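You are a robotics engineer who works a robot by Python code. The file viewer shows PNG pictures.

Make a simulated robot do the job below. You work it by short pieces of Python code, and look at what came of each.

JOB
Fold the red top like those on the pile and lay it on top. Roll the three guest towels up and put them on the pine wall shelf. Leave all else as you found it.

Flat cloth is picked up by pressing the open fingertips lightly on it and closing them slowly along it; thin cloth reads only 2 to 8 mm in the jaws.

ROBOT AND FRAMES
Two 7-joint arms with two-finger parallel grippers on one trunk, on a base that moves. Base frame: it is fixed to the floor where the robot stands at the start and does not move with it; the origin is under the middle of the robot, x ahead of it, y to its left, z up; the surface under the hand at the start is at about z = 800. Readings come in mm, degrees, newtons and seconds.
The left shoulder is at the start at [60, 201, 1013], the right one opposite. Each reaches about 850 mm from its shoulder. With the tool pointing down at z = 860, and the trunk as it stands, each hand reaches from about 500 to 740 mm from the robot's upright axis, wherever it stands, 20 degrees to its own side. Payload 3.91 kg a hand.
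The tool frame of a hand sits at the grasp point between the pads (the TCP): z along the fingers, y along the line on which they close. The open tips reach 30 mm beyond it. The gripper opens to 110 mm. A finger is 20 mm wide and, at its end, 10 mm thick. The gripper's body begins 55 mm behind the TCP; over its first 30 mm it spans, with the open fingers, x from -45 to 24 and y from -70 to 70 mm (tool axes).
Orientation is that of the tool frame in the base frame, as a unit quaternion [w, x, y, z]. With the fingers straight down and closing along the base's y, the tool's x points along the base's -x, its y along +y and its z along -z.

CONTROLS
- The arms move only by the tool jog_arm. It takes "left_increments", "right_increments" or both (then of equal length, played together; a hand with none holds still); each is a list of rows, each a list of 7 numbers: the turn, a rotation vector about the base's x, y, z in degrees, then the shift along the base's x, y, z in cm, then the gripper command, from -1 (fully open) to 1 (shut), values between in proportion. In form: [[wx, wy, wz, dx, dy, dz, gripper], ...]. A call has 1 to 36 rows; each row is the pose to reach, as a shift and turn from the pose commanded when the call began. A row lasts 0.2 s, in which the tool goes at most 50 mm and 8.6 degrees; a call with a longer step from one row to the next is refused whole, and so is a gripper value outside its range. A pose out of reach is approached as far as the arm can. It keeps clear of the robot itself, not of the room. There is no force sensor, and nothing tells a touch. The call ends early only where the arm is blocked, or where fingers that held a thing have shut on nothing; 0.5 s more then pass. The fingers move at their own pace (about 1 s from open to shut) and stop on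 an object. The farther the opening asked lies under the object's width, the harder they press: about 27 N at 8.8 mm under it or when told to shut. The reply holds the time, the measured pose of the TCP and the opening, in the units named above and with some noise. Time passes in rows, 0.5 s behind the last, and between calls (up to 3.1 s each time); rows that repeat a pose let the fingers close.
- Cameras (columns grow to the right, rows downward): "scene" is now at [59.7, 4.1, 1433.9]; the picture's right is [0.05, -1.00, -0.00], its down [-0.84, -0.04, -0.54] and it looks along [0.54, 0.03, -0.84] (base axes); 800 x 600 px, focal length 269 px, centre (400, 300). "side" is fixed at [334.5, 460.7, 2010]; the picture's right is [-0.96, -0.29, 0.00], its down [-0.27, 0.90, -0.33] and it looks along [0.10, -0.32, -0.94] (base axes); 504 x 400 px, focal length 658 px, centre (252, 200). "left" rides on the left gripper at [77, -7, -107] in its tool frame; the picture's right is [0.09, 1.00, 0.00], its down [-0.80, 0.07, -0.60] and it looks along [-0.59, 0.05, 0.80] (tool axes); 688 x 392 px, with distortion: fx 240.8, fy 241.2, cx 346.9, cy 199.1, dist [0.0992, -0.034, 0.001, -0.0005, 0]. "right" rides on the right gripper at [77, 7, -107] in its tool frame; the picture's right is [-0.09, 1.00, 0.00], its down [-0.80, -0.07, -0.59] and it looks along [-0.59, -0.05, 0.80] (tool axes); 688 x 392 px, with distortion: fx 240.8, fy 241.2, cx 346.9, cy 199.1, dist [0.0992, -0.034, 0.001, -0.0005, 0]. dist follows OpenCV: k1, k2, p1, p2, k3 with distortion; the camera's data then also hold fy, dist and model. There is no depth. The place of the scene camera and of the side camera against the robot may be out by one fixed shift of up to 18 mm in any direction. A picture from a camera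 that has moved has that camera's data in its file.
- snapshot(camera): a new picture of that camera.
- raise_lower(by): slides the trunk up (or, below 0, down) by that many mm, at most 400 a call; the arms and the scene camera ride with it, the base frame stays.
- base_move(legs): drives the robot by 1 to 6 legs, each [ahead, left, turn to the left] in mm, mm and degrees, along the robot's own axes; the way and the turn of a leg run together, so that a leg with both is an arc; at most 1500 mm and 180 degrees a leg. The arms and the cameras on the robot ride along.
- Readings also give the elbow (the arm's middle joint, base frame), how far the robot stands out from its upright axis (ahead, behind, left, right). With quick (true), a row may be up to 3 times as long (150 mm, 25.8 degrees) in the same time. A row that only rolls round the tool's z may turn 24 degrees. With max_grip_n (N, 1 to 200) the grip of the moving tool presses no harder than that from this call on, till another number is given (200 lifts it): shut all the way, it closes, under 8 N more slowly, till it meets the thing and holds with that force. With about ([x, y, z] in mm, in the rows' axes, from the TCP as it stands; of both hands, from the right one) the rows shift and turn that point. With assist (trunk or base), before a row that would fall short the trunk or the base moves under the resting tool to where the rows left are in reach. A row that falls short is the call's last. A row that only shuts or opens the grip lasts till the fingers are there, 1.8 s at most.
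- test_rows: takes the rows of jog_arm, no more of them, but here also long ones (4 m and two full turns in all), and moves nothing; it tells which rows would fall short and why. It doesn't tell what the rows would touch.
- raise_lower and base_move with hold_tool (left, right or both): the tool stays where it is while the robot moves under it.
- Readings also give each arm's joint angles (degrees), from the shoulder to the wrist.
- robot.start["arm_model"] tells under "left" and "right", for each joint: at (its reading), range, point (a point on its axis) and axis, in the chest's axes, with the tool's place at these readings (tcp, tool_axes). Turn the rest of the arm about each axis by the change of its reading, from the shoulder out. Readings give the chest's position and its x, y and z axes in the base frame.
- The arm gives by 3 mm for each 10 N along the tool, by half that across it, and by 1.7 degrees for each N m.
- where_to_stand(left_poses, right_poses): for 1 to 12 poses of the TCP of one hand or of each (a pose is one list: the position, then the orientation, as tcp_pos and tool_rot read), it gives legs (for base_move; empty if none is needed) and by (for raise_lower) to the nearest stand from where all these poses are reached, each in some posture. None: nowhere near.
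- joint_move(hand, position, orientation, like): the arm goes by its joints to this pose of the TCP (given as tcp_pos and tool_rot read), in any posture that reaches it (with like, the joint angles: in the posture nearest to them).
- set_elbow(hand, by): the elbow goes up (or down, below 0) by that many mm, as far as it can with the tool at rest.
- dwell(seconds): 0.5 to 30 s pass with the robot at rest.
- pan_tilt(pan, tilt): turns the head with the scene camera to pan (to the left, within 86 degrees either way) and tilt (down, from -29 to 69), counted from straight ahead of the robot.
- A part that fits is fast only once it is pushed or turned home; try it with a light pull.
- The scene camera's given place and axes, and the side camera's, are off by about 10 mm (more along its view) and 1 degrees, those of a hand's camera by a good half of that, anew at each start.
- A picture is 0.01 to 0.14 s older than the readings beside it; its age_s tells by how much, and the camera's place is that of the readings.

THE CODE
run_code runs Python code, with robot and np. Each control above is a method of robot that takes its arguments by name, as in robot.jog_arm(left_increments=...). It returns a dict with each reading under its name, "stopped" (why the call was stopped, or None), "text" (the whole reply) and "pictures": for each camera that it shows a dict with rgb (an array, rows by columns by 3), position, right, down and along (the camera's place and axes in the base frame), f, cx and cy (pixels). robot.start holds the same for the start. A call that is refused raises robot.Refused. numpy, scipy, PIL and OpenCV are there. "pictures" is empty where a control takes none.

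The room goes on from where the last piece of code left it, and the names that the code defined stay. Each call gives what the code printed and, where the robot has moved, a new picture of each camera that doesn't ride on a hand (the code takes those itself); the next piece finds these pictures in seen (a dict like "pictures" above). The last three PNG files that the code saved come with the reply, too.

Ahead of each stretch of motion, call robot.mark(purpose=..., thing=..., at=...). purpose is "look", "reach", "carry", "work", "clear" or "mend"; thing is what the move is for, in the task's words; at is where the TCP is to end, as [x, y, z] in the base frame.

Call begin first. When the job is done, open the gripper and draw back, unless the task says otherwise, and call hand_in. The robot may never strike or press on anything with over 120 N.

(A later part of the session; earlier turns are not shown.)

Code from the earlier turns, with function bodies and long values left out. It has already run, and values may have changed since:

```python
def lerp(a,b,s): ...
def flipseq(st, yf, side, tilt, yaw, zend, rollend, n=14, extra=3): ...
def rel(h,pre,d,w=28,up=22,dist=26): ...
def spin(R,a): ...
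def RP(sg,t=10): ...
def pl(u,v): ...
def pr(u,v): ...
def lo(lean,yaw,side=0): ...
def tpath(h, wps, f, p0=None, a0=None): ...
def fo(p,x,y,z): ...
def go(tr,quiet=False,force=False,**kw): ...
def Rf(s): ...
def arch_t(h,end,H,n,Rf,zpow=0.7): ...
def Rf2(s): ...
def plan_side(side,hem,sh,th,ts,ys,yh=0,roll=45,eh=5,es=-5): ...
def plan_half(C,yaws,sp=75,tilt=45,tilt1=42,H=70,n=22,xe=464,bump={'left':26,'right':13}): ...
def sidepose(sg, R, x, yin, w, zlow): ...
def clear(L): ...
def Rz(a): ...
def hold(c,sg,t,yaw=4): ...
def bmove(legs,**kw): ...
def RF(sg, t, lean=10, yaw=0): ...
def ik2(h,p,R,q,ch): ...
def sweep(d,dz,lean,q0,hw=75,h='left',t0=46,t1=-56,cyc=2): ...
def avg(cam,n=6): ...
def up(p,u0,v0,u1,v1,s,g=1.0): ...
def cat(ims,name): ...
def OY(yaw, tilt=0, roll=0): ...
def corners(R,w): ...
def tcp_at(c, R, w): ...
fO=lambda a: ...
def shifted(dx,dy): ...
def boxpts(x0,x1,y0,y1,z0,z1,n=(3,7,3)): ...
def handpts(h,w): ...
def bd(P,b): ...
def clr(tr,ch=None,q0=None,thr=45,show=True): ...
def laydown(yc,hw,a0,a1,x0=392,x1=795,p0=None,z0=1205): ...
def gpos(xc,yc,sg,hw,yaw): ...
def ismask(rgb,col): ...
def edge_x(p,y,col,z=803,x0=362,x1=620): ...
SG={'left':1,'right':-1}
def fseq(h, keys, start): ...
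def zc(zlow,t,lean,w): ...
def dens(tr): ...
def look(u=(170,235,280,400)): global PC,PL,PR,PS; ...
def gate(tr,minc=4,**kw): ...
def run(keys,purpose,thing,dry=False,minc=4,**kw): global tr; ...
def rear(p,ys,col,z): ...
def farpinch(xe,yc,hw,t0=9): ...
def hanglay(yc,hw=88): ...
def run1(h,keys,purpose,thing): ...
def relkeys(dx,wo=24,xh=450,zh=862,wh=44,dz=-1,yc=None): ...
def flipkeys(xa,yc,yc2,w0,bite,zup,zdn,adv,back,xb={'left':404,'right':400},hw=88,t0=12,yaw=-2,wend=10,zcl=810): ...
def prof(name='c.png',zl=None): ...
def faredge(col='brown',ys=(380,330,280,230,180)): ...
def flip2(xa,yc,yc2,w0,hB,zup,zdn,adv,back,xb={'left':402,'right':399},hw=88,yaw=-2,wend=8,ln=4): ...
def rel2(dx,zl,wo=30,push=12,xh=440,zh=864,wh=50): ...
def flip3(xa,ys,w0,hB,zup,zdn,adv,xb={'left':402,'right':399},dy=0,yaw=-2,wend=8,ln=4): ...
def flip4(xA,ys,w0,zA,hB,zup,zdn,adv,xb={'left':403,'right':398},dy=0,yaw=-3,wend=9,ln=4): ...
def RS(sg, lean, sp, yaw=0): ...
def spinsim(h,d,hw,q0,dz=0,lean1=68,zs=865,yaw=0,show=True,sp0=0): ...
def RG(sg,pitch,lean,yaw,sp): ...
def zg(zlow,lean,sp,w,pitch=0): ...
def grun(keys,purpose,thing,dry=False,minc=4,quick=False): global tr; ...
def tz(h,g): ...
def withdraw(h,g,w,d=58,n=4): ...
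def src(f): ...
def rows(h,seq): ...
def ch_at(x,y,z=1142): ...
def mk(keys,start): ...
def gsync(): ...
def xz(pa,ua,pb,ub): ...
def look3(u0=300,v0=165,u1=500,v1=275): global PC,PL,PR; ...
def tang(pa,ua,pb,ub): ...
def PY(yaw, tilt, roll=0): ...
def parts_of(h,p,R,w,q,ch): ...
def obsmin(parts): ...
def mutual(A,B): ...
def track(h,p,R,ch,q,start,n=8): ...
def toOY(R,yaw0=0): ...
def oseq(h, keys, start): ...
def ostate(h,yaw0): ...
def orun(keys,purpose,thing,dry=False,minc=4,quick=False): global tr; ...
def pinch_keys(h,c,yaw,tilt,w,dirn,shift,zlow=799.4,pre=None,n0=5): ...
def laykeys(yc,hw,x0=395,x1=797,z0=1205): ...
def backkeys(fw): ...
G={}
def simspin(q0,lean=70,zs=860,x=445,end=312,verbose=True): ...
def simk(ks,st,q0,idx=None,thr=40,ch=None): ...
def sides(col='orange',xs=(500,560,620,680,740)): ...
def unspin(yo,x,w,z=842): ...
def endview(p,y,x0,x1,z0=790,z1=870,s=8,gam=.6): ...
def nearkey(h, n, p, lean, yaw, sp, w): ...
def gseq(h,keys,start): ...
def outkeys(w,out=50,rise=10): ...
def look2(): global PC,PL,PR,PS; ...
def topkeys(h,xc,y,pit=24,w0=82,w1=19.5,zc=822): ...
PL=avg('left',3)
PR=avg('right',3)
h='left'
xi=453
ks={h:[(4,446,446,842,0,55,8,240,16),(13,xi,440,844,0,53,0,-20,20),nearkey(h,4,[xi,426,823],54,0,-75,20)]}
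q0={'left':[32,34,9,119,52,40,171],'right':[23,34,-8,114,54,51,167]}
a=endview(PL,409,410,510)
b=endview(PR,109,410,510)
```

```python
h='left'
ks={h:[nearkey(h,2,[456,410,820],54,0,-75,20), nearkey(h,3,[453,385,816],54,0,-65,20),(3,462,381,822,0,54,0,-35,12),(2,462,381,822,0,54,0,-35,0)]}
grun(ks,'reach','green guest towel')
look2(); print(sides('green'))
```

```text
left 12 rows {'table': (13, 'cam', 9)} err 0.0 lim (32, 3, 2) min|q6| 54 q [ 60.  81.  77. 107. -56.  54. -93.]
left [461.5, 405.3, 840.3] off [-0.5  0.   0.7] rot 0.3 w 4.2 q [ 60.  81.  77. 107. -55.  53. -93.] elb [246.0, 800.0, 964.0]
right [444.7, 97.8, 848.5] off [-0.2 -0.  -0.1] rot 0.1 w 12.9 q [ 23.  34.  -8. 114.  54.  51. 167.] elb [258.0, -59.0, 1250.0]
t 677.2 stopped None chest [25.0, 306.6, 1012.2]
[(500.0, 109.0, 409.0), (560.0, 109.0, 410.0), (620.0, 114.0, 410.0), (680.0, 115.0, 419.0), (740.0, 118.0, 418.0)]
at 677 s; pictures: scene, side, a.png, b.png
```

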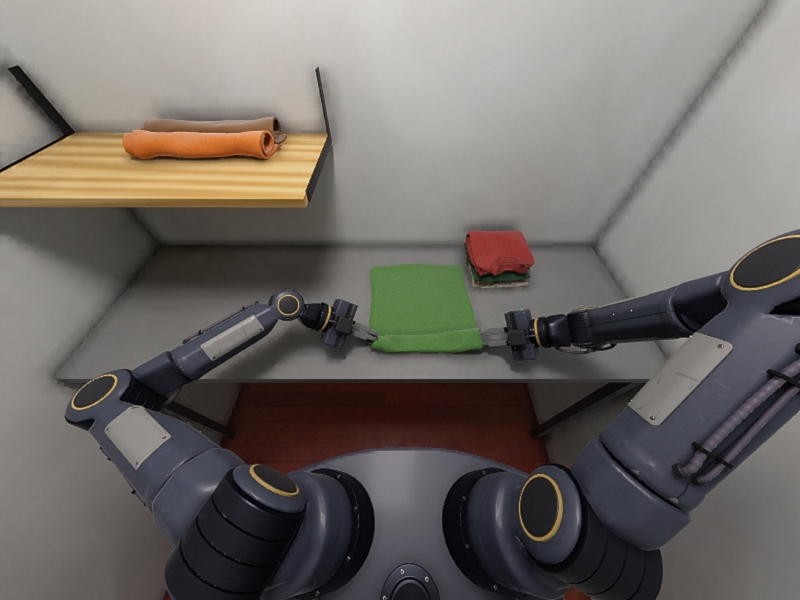

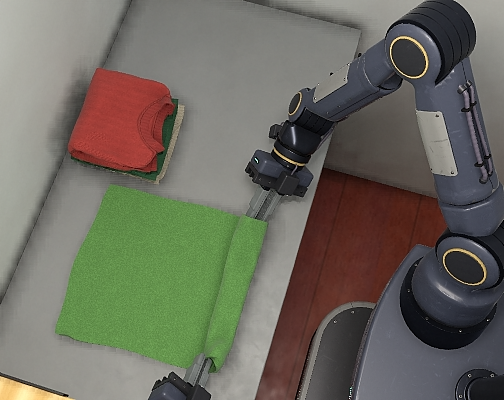

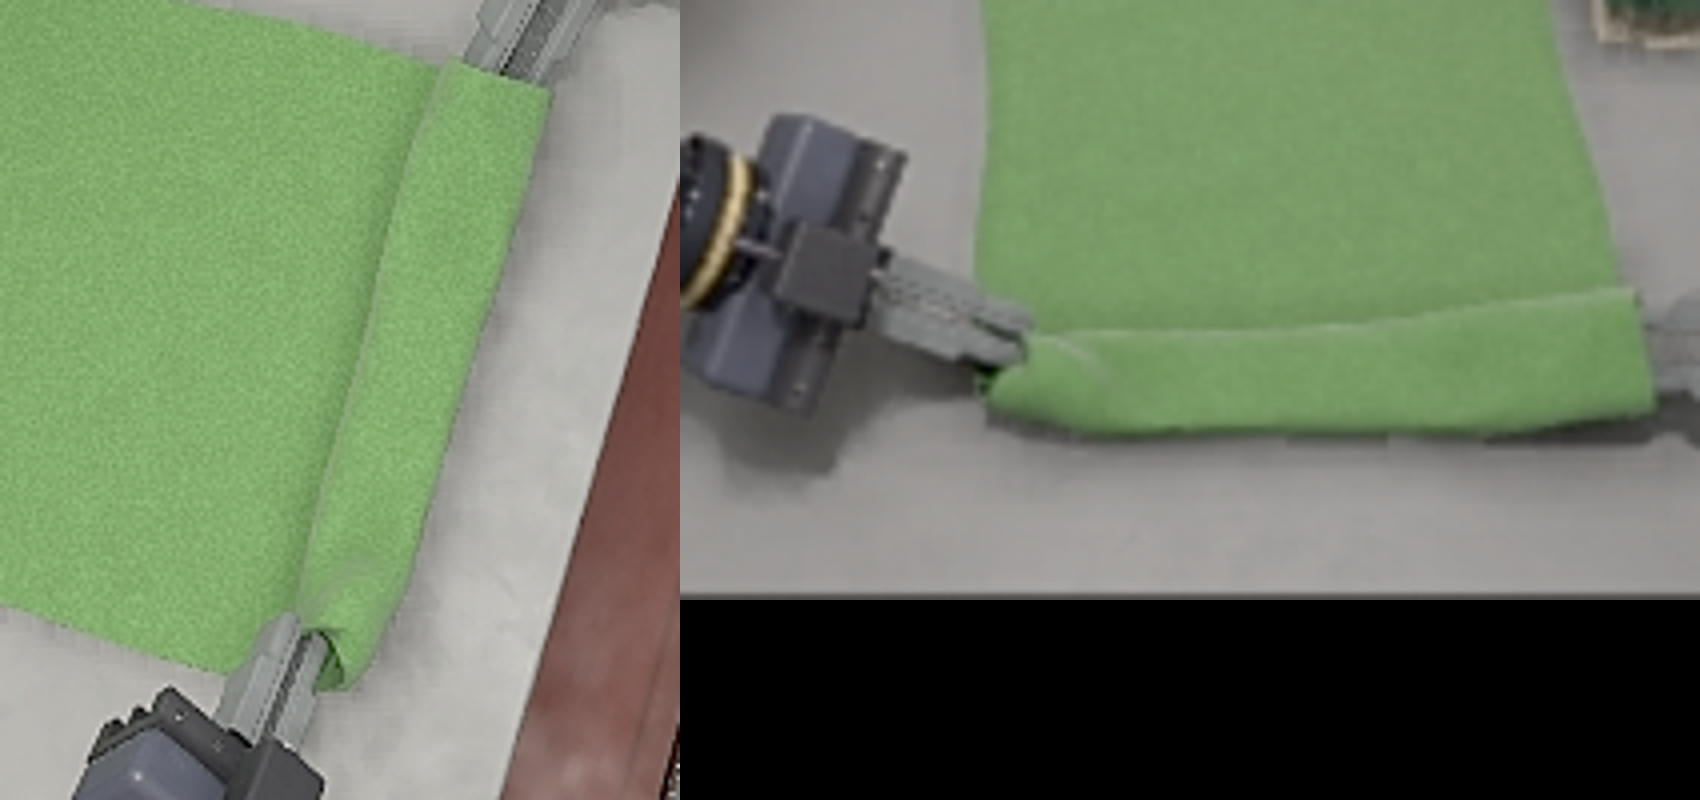

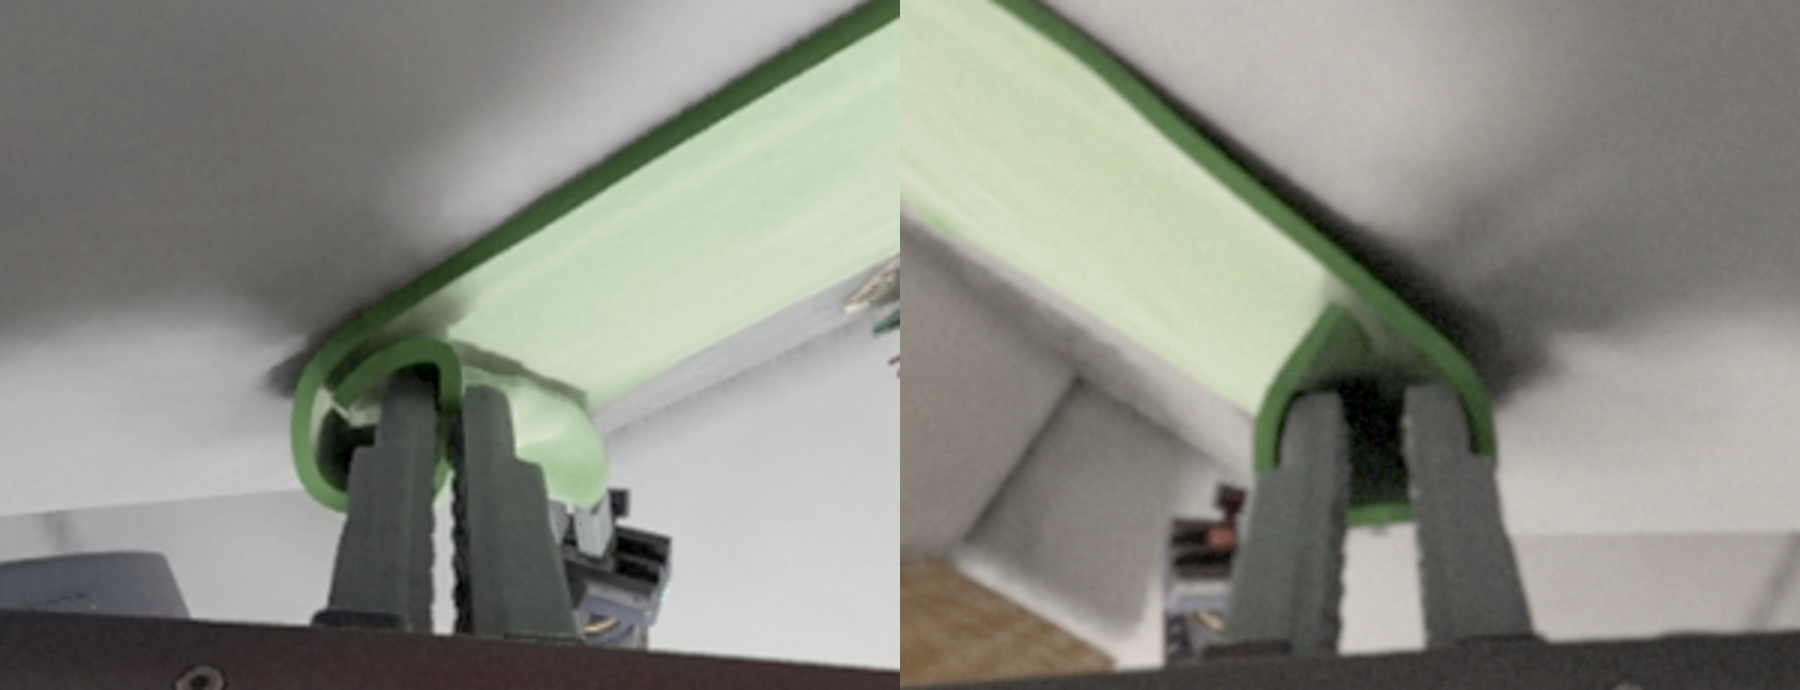

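```python
h='right'; xi=460
ks={h:[(2,456,121,822,0,54,-17,315,13),(2,466,119,821,0,54,-17,315,13),(3,464,92,825,0,54,-16,310,13),(4,458,78,842,0,55,-8,240,16),(13,xi,80,844,0,53,0,-20,20),nearkey(h,4,[xi,92,824],54,0,-75,20)]}
grun(ks,'reach','green guest towel',quick=True)
look2()
a=endview(PL,395,410,510); b=endview(PR,109,410,510)
cat([a,b],'c.png'); print(sides('green'))
```

```text
right 28 rows {'table': (17, 'body', 2)} err 0.0 lim (4, 3, 7) min|q6| 51 q [  72.   71.   77.   98.  -37.   66. -156.]
left [461.5, 405.0, 840.4] off [-0.5 -0.3  0.8] rot 0.2 w 4.2 q [ 60.  81.  77. 107. -56.  53. -93.] elb [246.0, 799.0, 962.0]
right [464.0, 75.5, 853.0] off [ 0.1 -0.7 -0.4] rot 0.2 w 19.0 q [  72.   70.   76.   98.  -36.   66. -157.] elb [181.0, -218.0, 1016.0]
t 683.4 stopped None chest [24.9, 306.3, 1011.7]
[(500.0, 103.0, 409.0), (560.0, 109.0, 410.0), (620.0, 114.0, 410.0), (680.0, 115.0, 419.0), (740.0, 118.0, 418.0)]
at 683 s; pictures: scene, side, a.png, b.png, c.png
```

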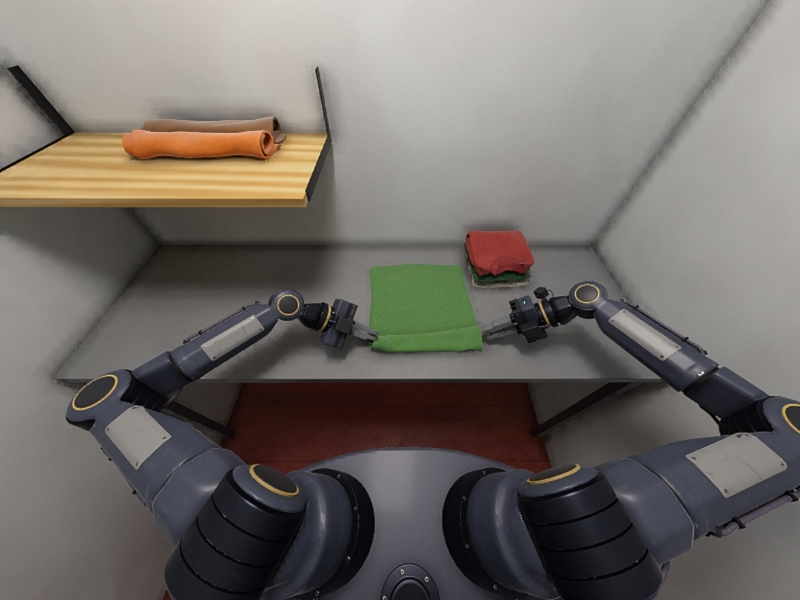

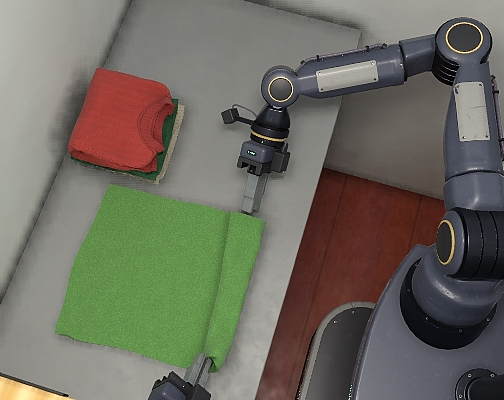

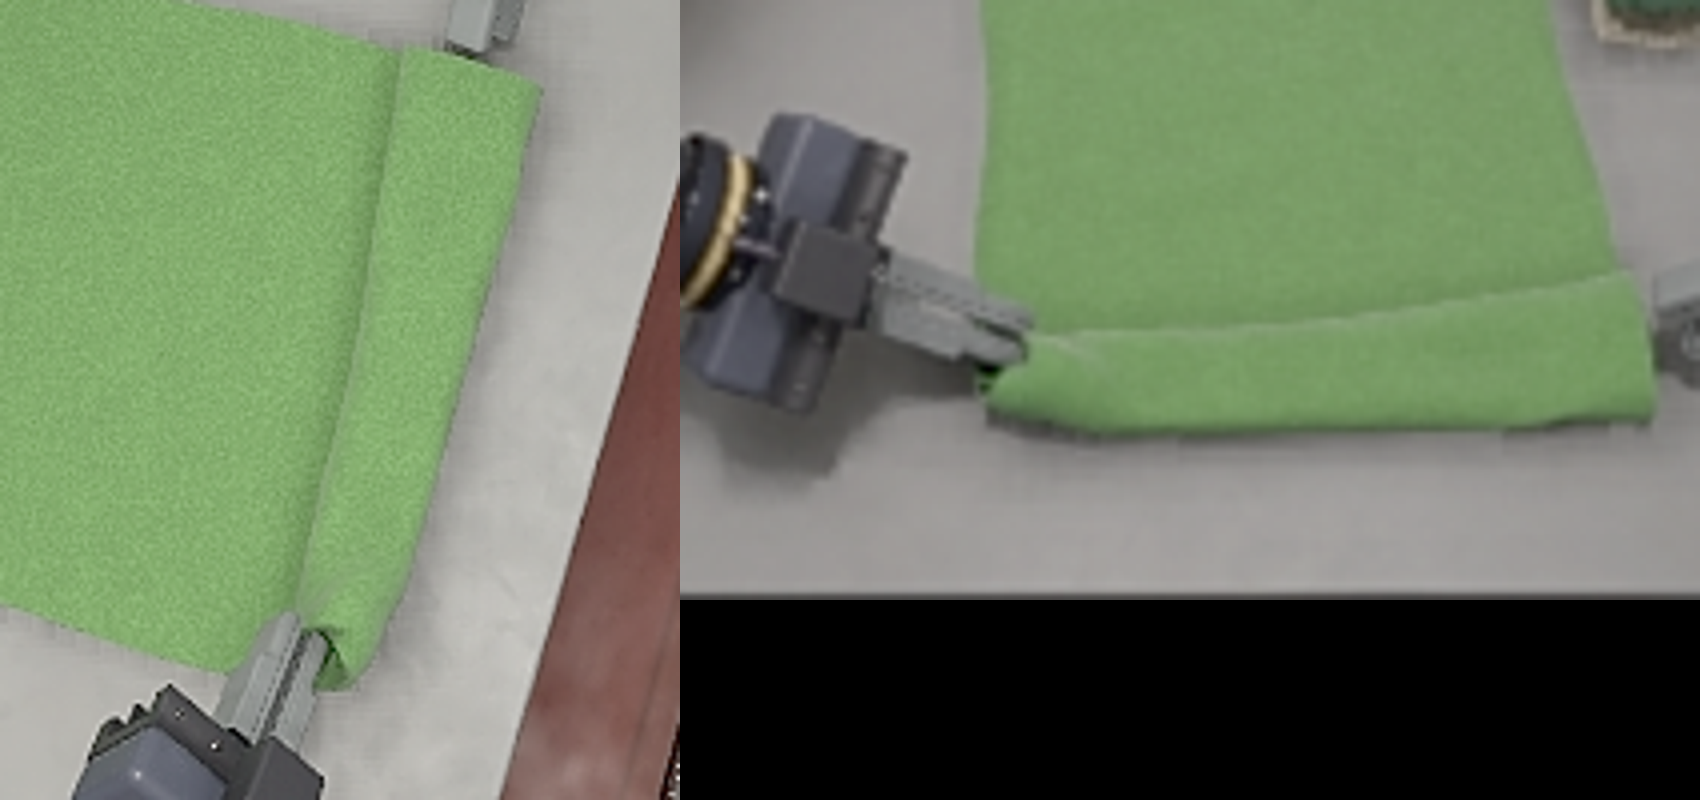

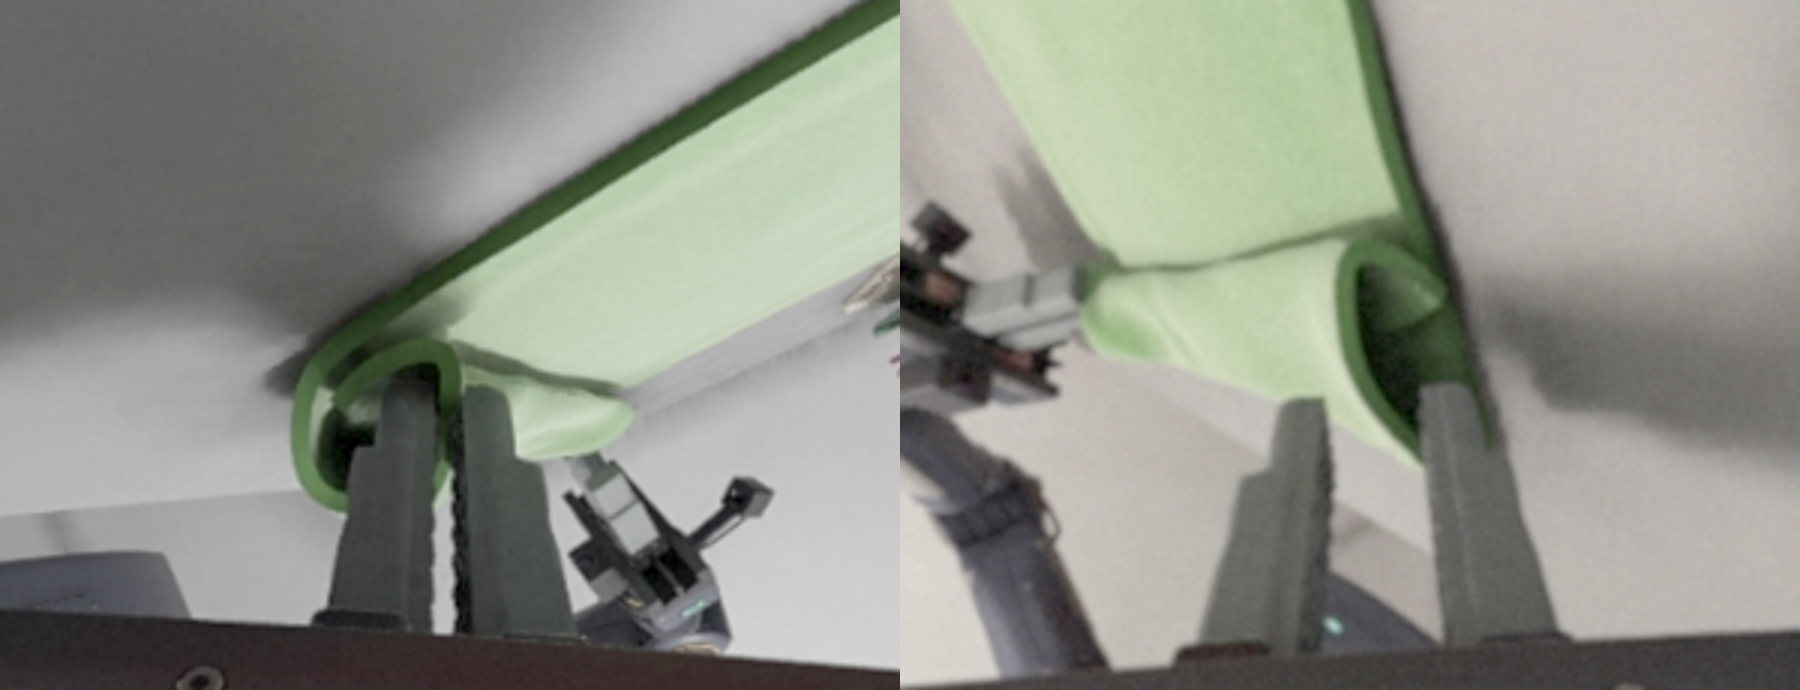

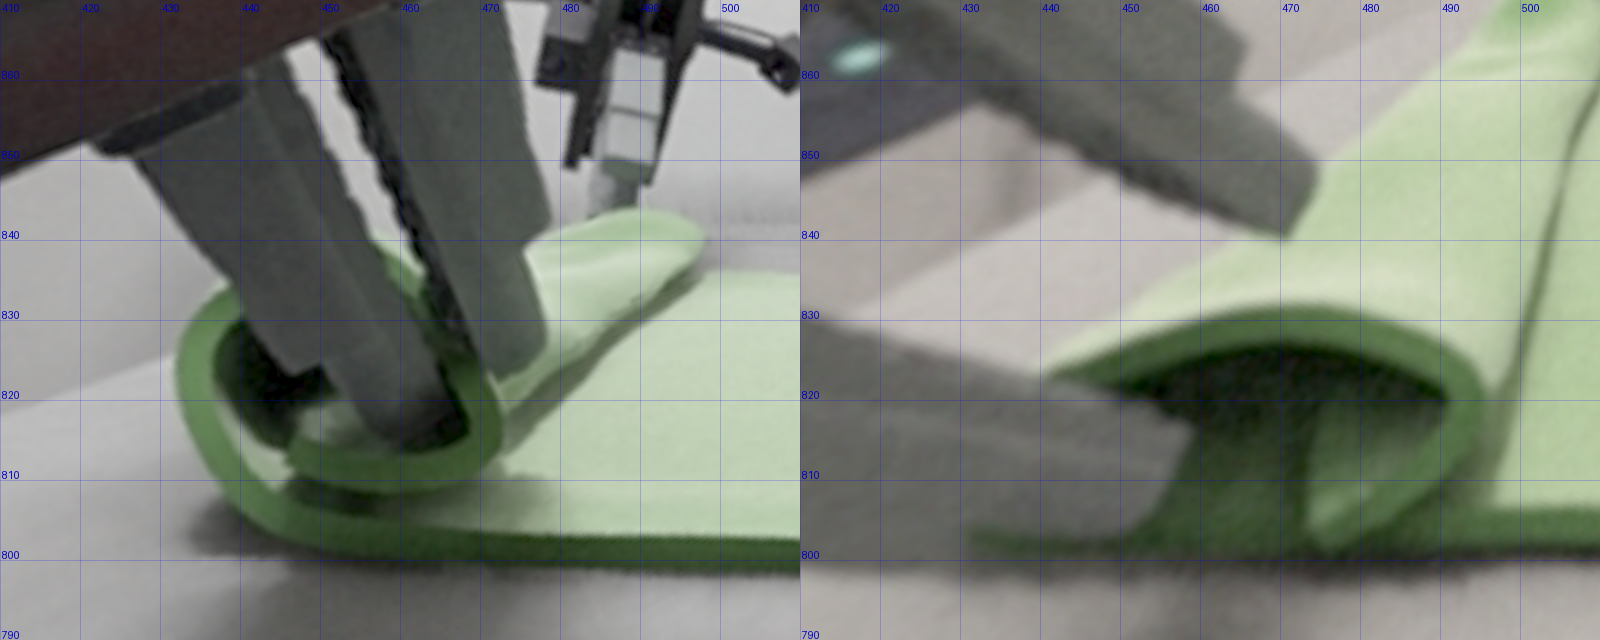

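```python
h='right'
ks={h:[nearkey(h,2,[466,106,816.5],54,0,-72,20), nearkey(h,3,[464,130,814.5],54,0,-62,20),(3,473,134,822,0,54,0,-35,12),(2,473,134,822,0,54,0,-35,0)]}
grun(ks,'reach','green guest towel')
look2(); print(sides('green'))
```

```text
right 12 rows {'table': (13, 'cam', 9)} err 0.0 lim (17, 0, 7) min|q6| 56 q [  65.   65.   65.   99.  -28.   56. -122.]
left [461.6, 405.0, 840.3] off [-0.4 -0.3  0.7] rot 0.2 w 4.2 q [ 60.  81.  78. 108. -55.  54. -93.] elb [246.0, 800.0, 961.0]
right [472.6, 109.0, 839.6] off [-0.4 -0.7 -0. ] rot 0.4 w 3.0 q [  66.   65.   66.   99.  -28.   57. -122.] elb [211.0, -205.0, 1050.0]
t 686.1 stopped None chest [24.9, 306.4, 1008.6]
[(500.0, 107.0, 409.0), (560.0, 109.0, 410.0), (620.0, 114.0, 410.0), (680.0, 115.0, 419.0), (740.0, 118.0, 418.0)]
at 686 s; pictures: scene, side, a.png, b.png
```

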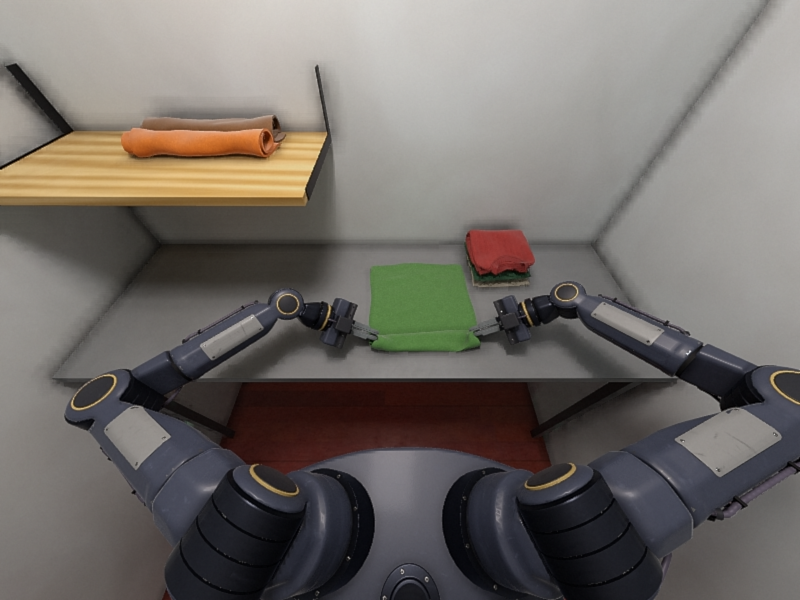

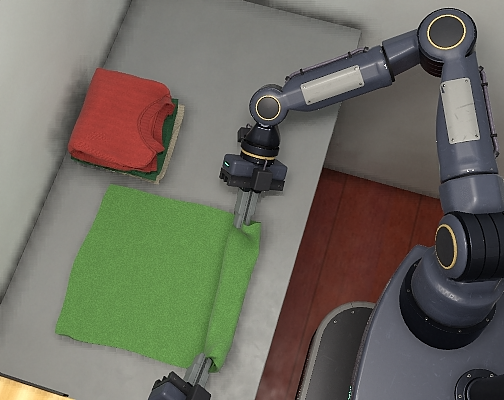

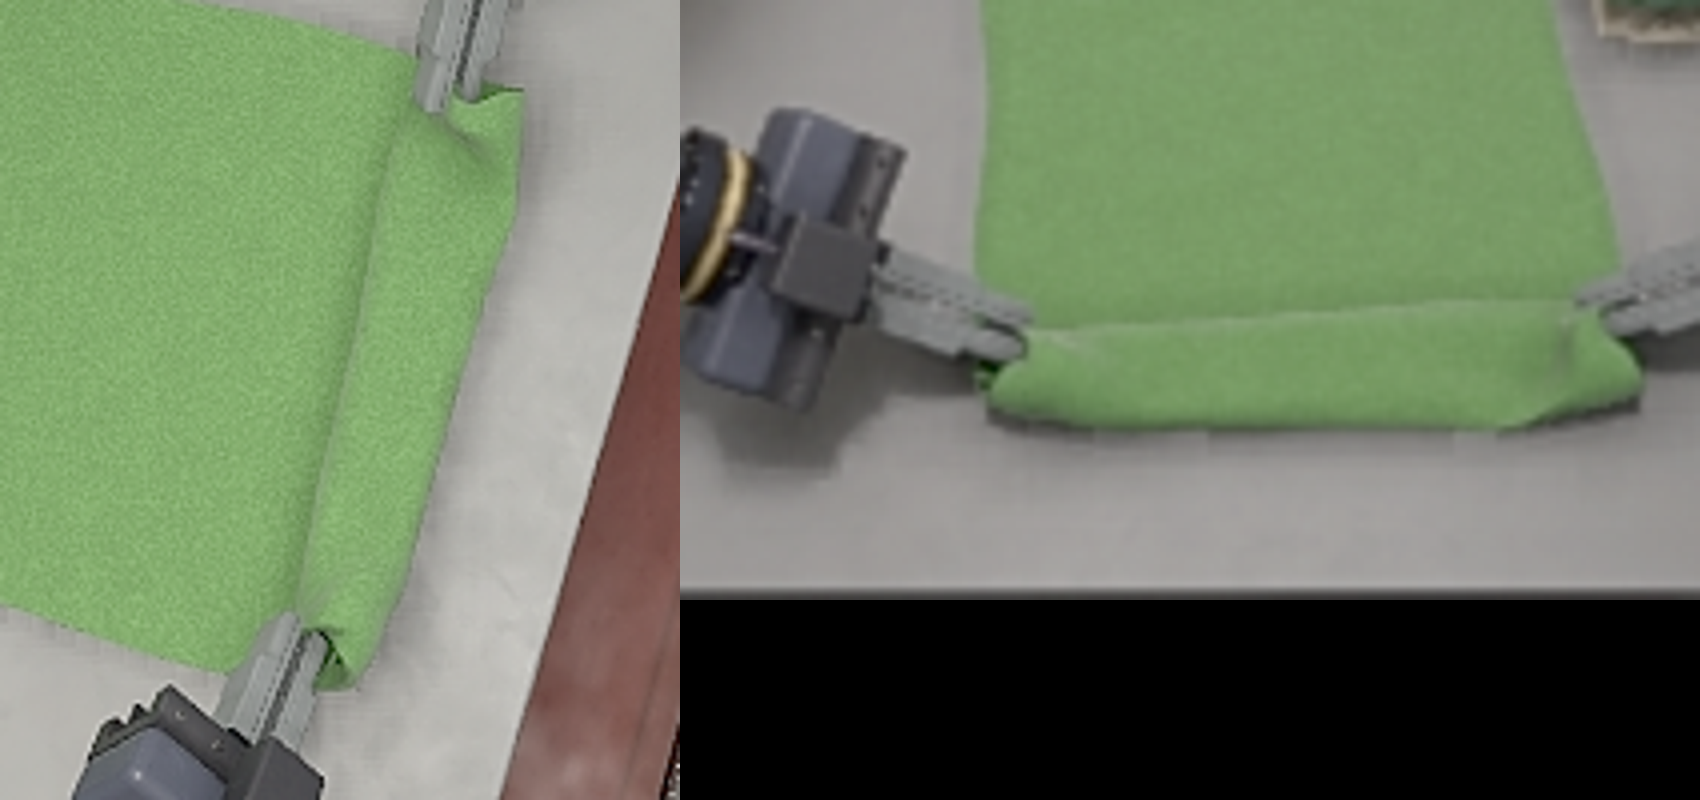

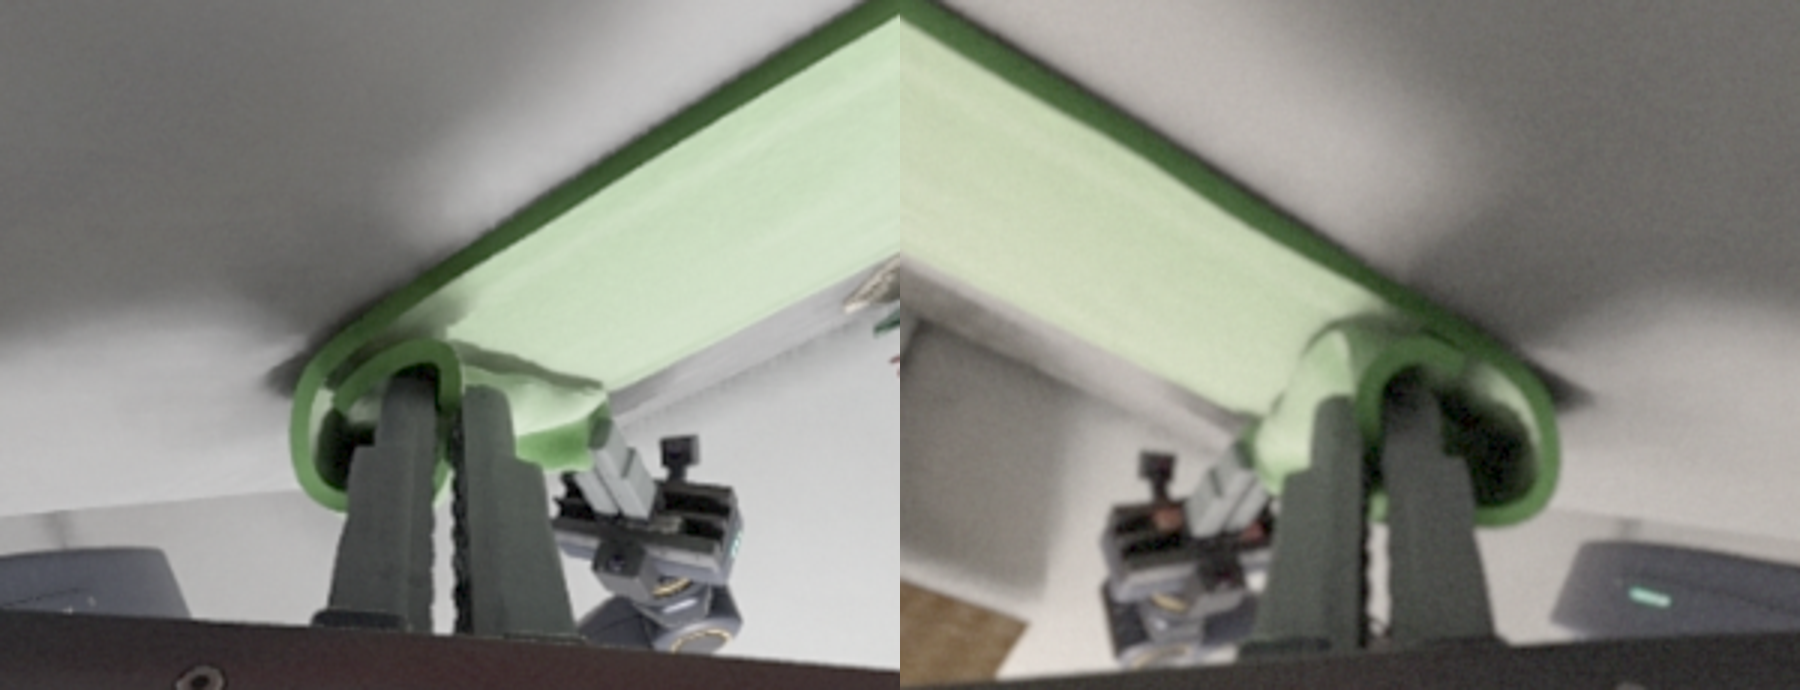

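```python
Y={'left':397,'right':133}; X={'left':464,'right':469}
ks={h:[(3,X[h],Y[h],845,0,62,0,-10,0),(11,X[h],Y[h],856,0,68,0,160,0)] for h in SG}
grun(ks,'work','green guest towel',quick=True)
look2(); print(sides('green')); print(faredge('green'))
```

```text
left 14 rows {'table': (10, 'cam', 1)} err 0.0 lim (37, 1, 2) min|q6| 46 q [ 50.  55.  46. 104.  14.  47.  44.]
right 14 rows {'table': (10, 'cam', 1)} err 0.0 lim (50, 13, 6) min|q6| 57 q [45. 47. 25. 96. 28. 65. 29.]
mutual (273, 'upper', 'upper', 13)
left [463.6, 424.3, 867.9] off [-0.4 -0.5  0.7] rot 0.2 w 3.8 q [ 51.  55.  46. 104.  13.  46.  44.] elb [258.0, 776.0, 1118.0]
right [469.4, 105.6, 866.8] off [ 0.4  0.4 -0.4] rot 0.2 w 3.0 q [44. 46. 24. 96. 29. 65. 28.] elb [259.0, -135.0, 1172.0]
t 689.4 stopped None chest [25.2, 306.5, 1011.1]
[(500.0, 107.0, 406.0), (560.0, 111.0, 406.0), (620.0, 112.0, 411.0), (680.0, 113.0, 413.0), None]
[np.float64(704.0), np.float64(708.0), np.float64(714.0), np.float64(709.0), np.float64(706.0)]
at 689 s; pictures: scene, side, a.png, b.png
```

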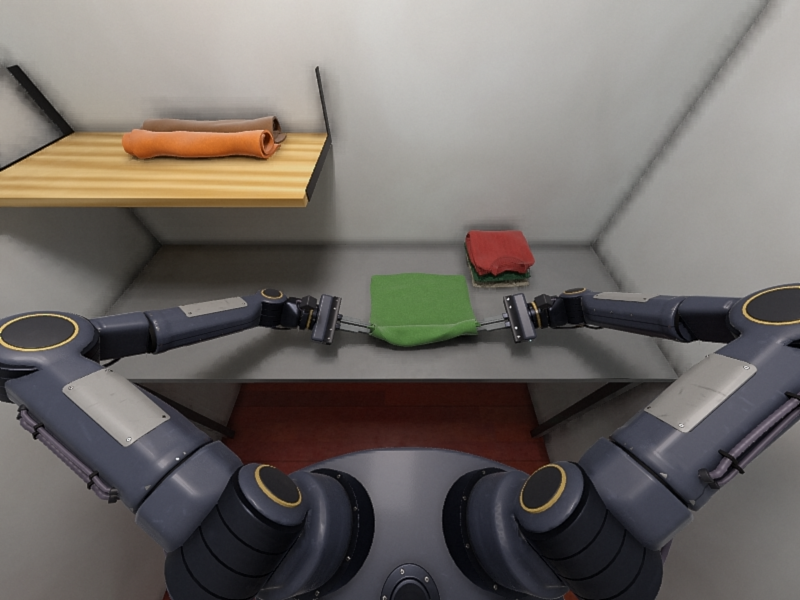

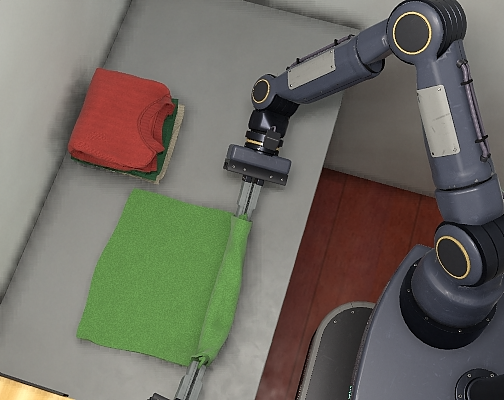

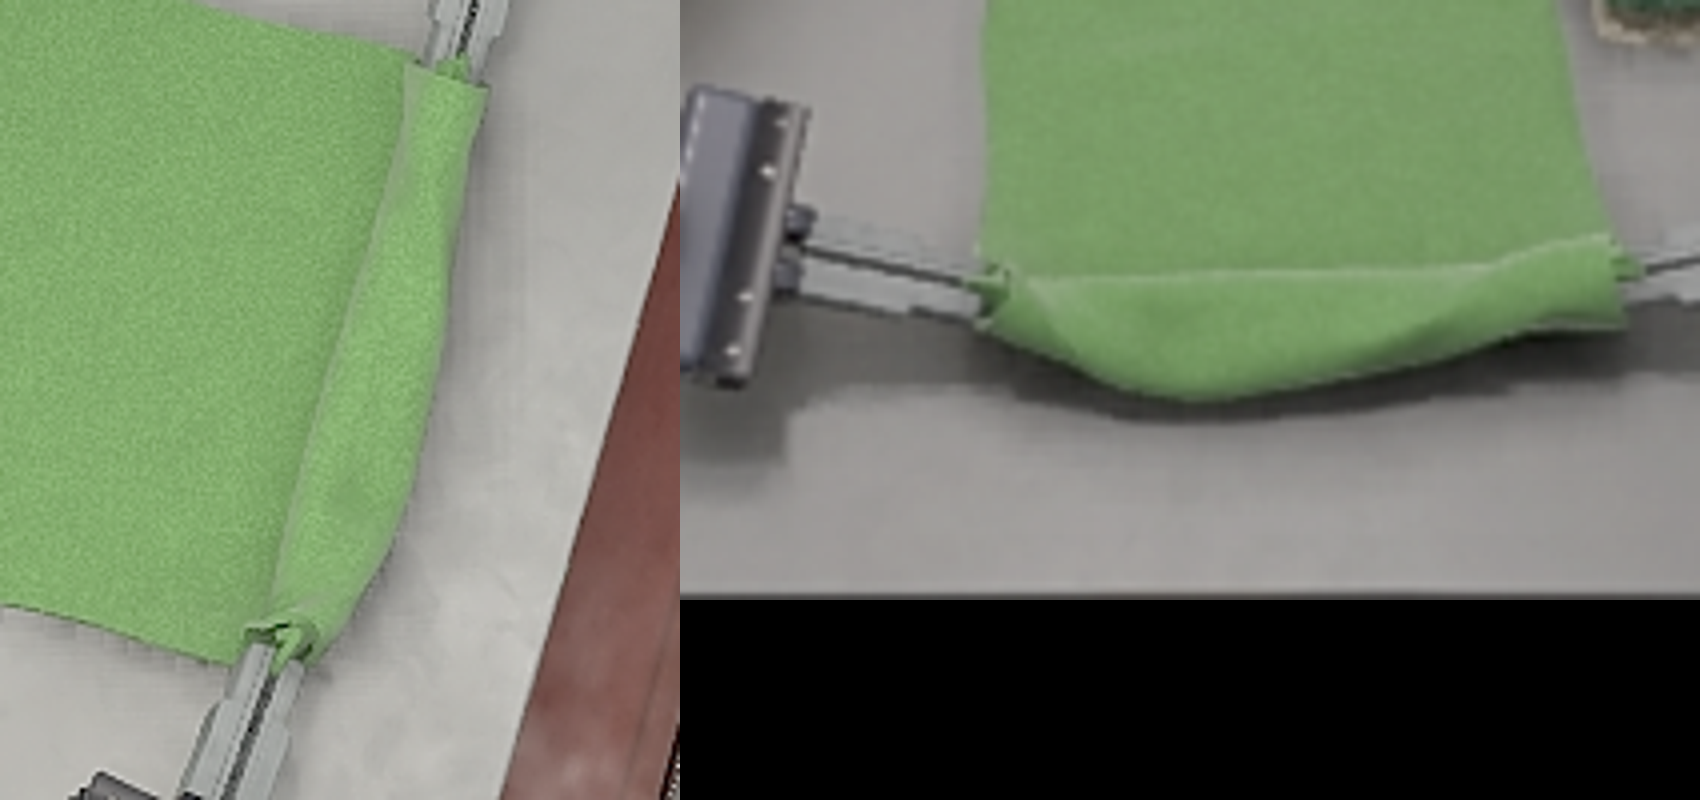

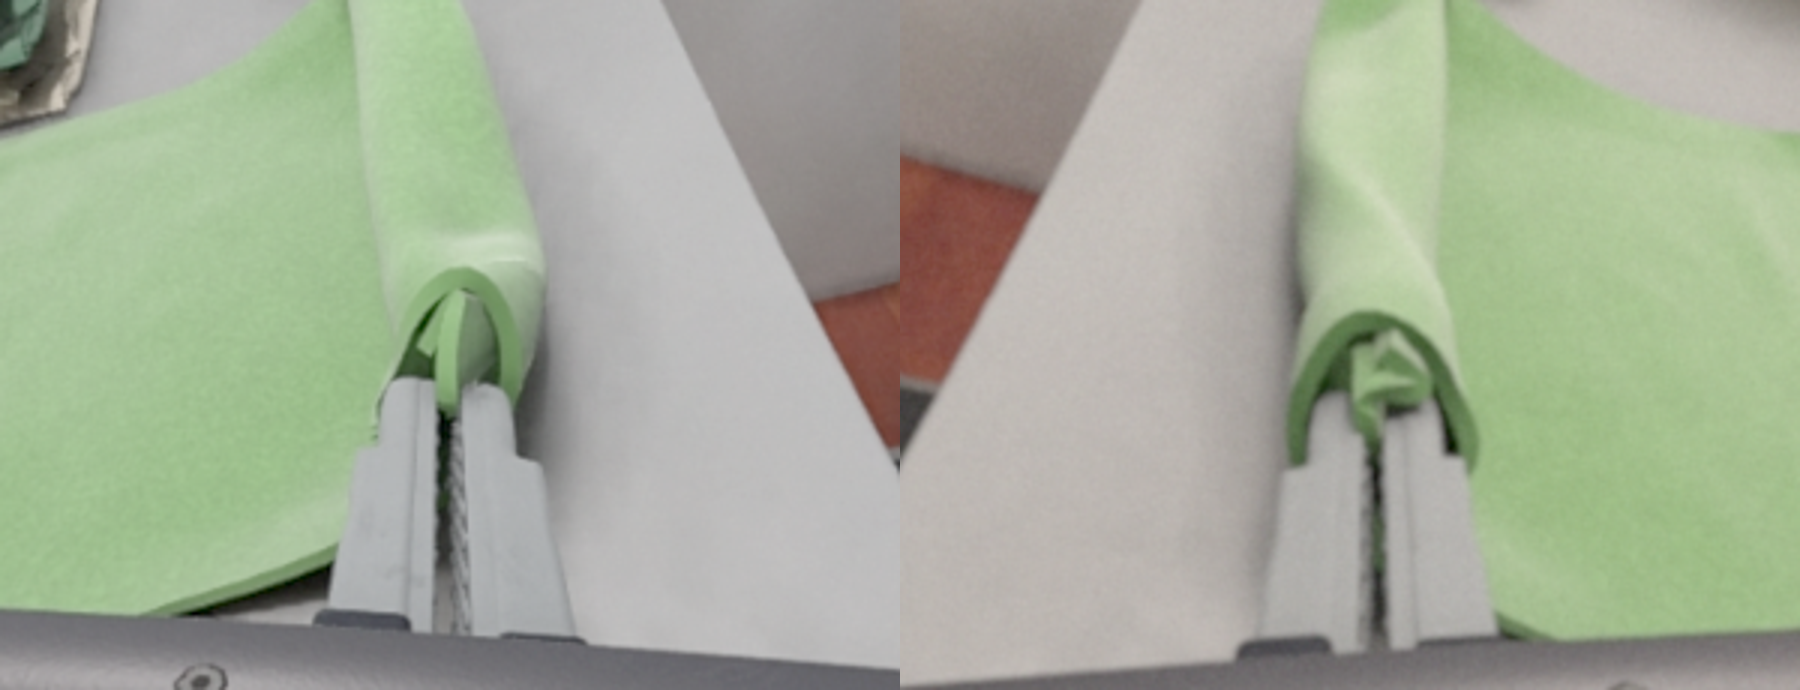

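```python
Y={'left':389,'right':126}; X={'left':464,'right':467}
ks={h:[(2,X[h],Y[h],857,0,69,0,188,0),(6,X[h],Y[h],858,0,69,0,278,0)] for h in SG}
grun(ks,'work','green guest towel',quick=True)
look2(); print(sides('green')); print(faredge('green'))
```

```text
left 8 rows {'table': (11, 'body', 4)} err 0.0 lim (32, 7, 7) min|q6| 47 q [ 32.  47.  19. 104.  41.  55. 140.]
right 8 rows {'table': (11, 'body', 4)} err 0.0 lim (39, 7, 7) min|q6| 67 q [ 28.  44.  -1.  96.  44.  75. 133.]
mutual (273, 'upper', 'upper', 7)
left [463.6, 416.6, 869.7] off [-0.4 -0.4  0.9] rot 0.3 w 3.4 q [ 31.  47.  18. 105.  42.  55. 139.] elb [293.0, 707.0, 1187.0]
right [466.9, 97.4, 868.5] off [-0.1 -0.6 -0.3] rot 0.3 w 3.0 q [ 28.  44.  -1.  96.  44.  75. 133.] elb [292.0, -81.0, 1202.0]
t 691.6 stopped None chest [25.2, 306.4, 1011.9]
[(500.0, 101.0, 395.0), (560.0, 102.0, 400.0), (620.0, 103.0, 406.0), None, None]
[np.float64(661.0), np.float64(665.0), np.float64(672.0), np.float64(669.0), np.float64(663.0)]
at 692 s; pictures: scene, side, a.png, b.png
```

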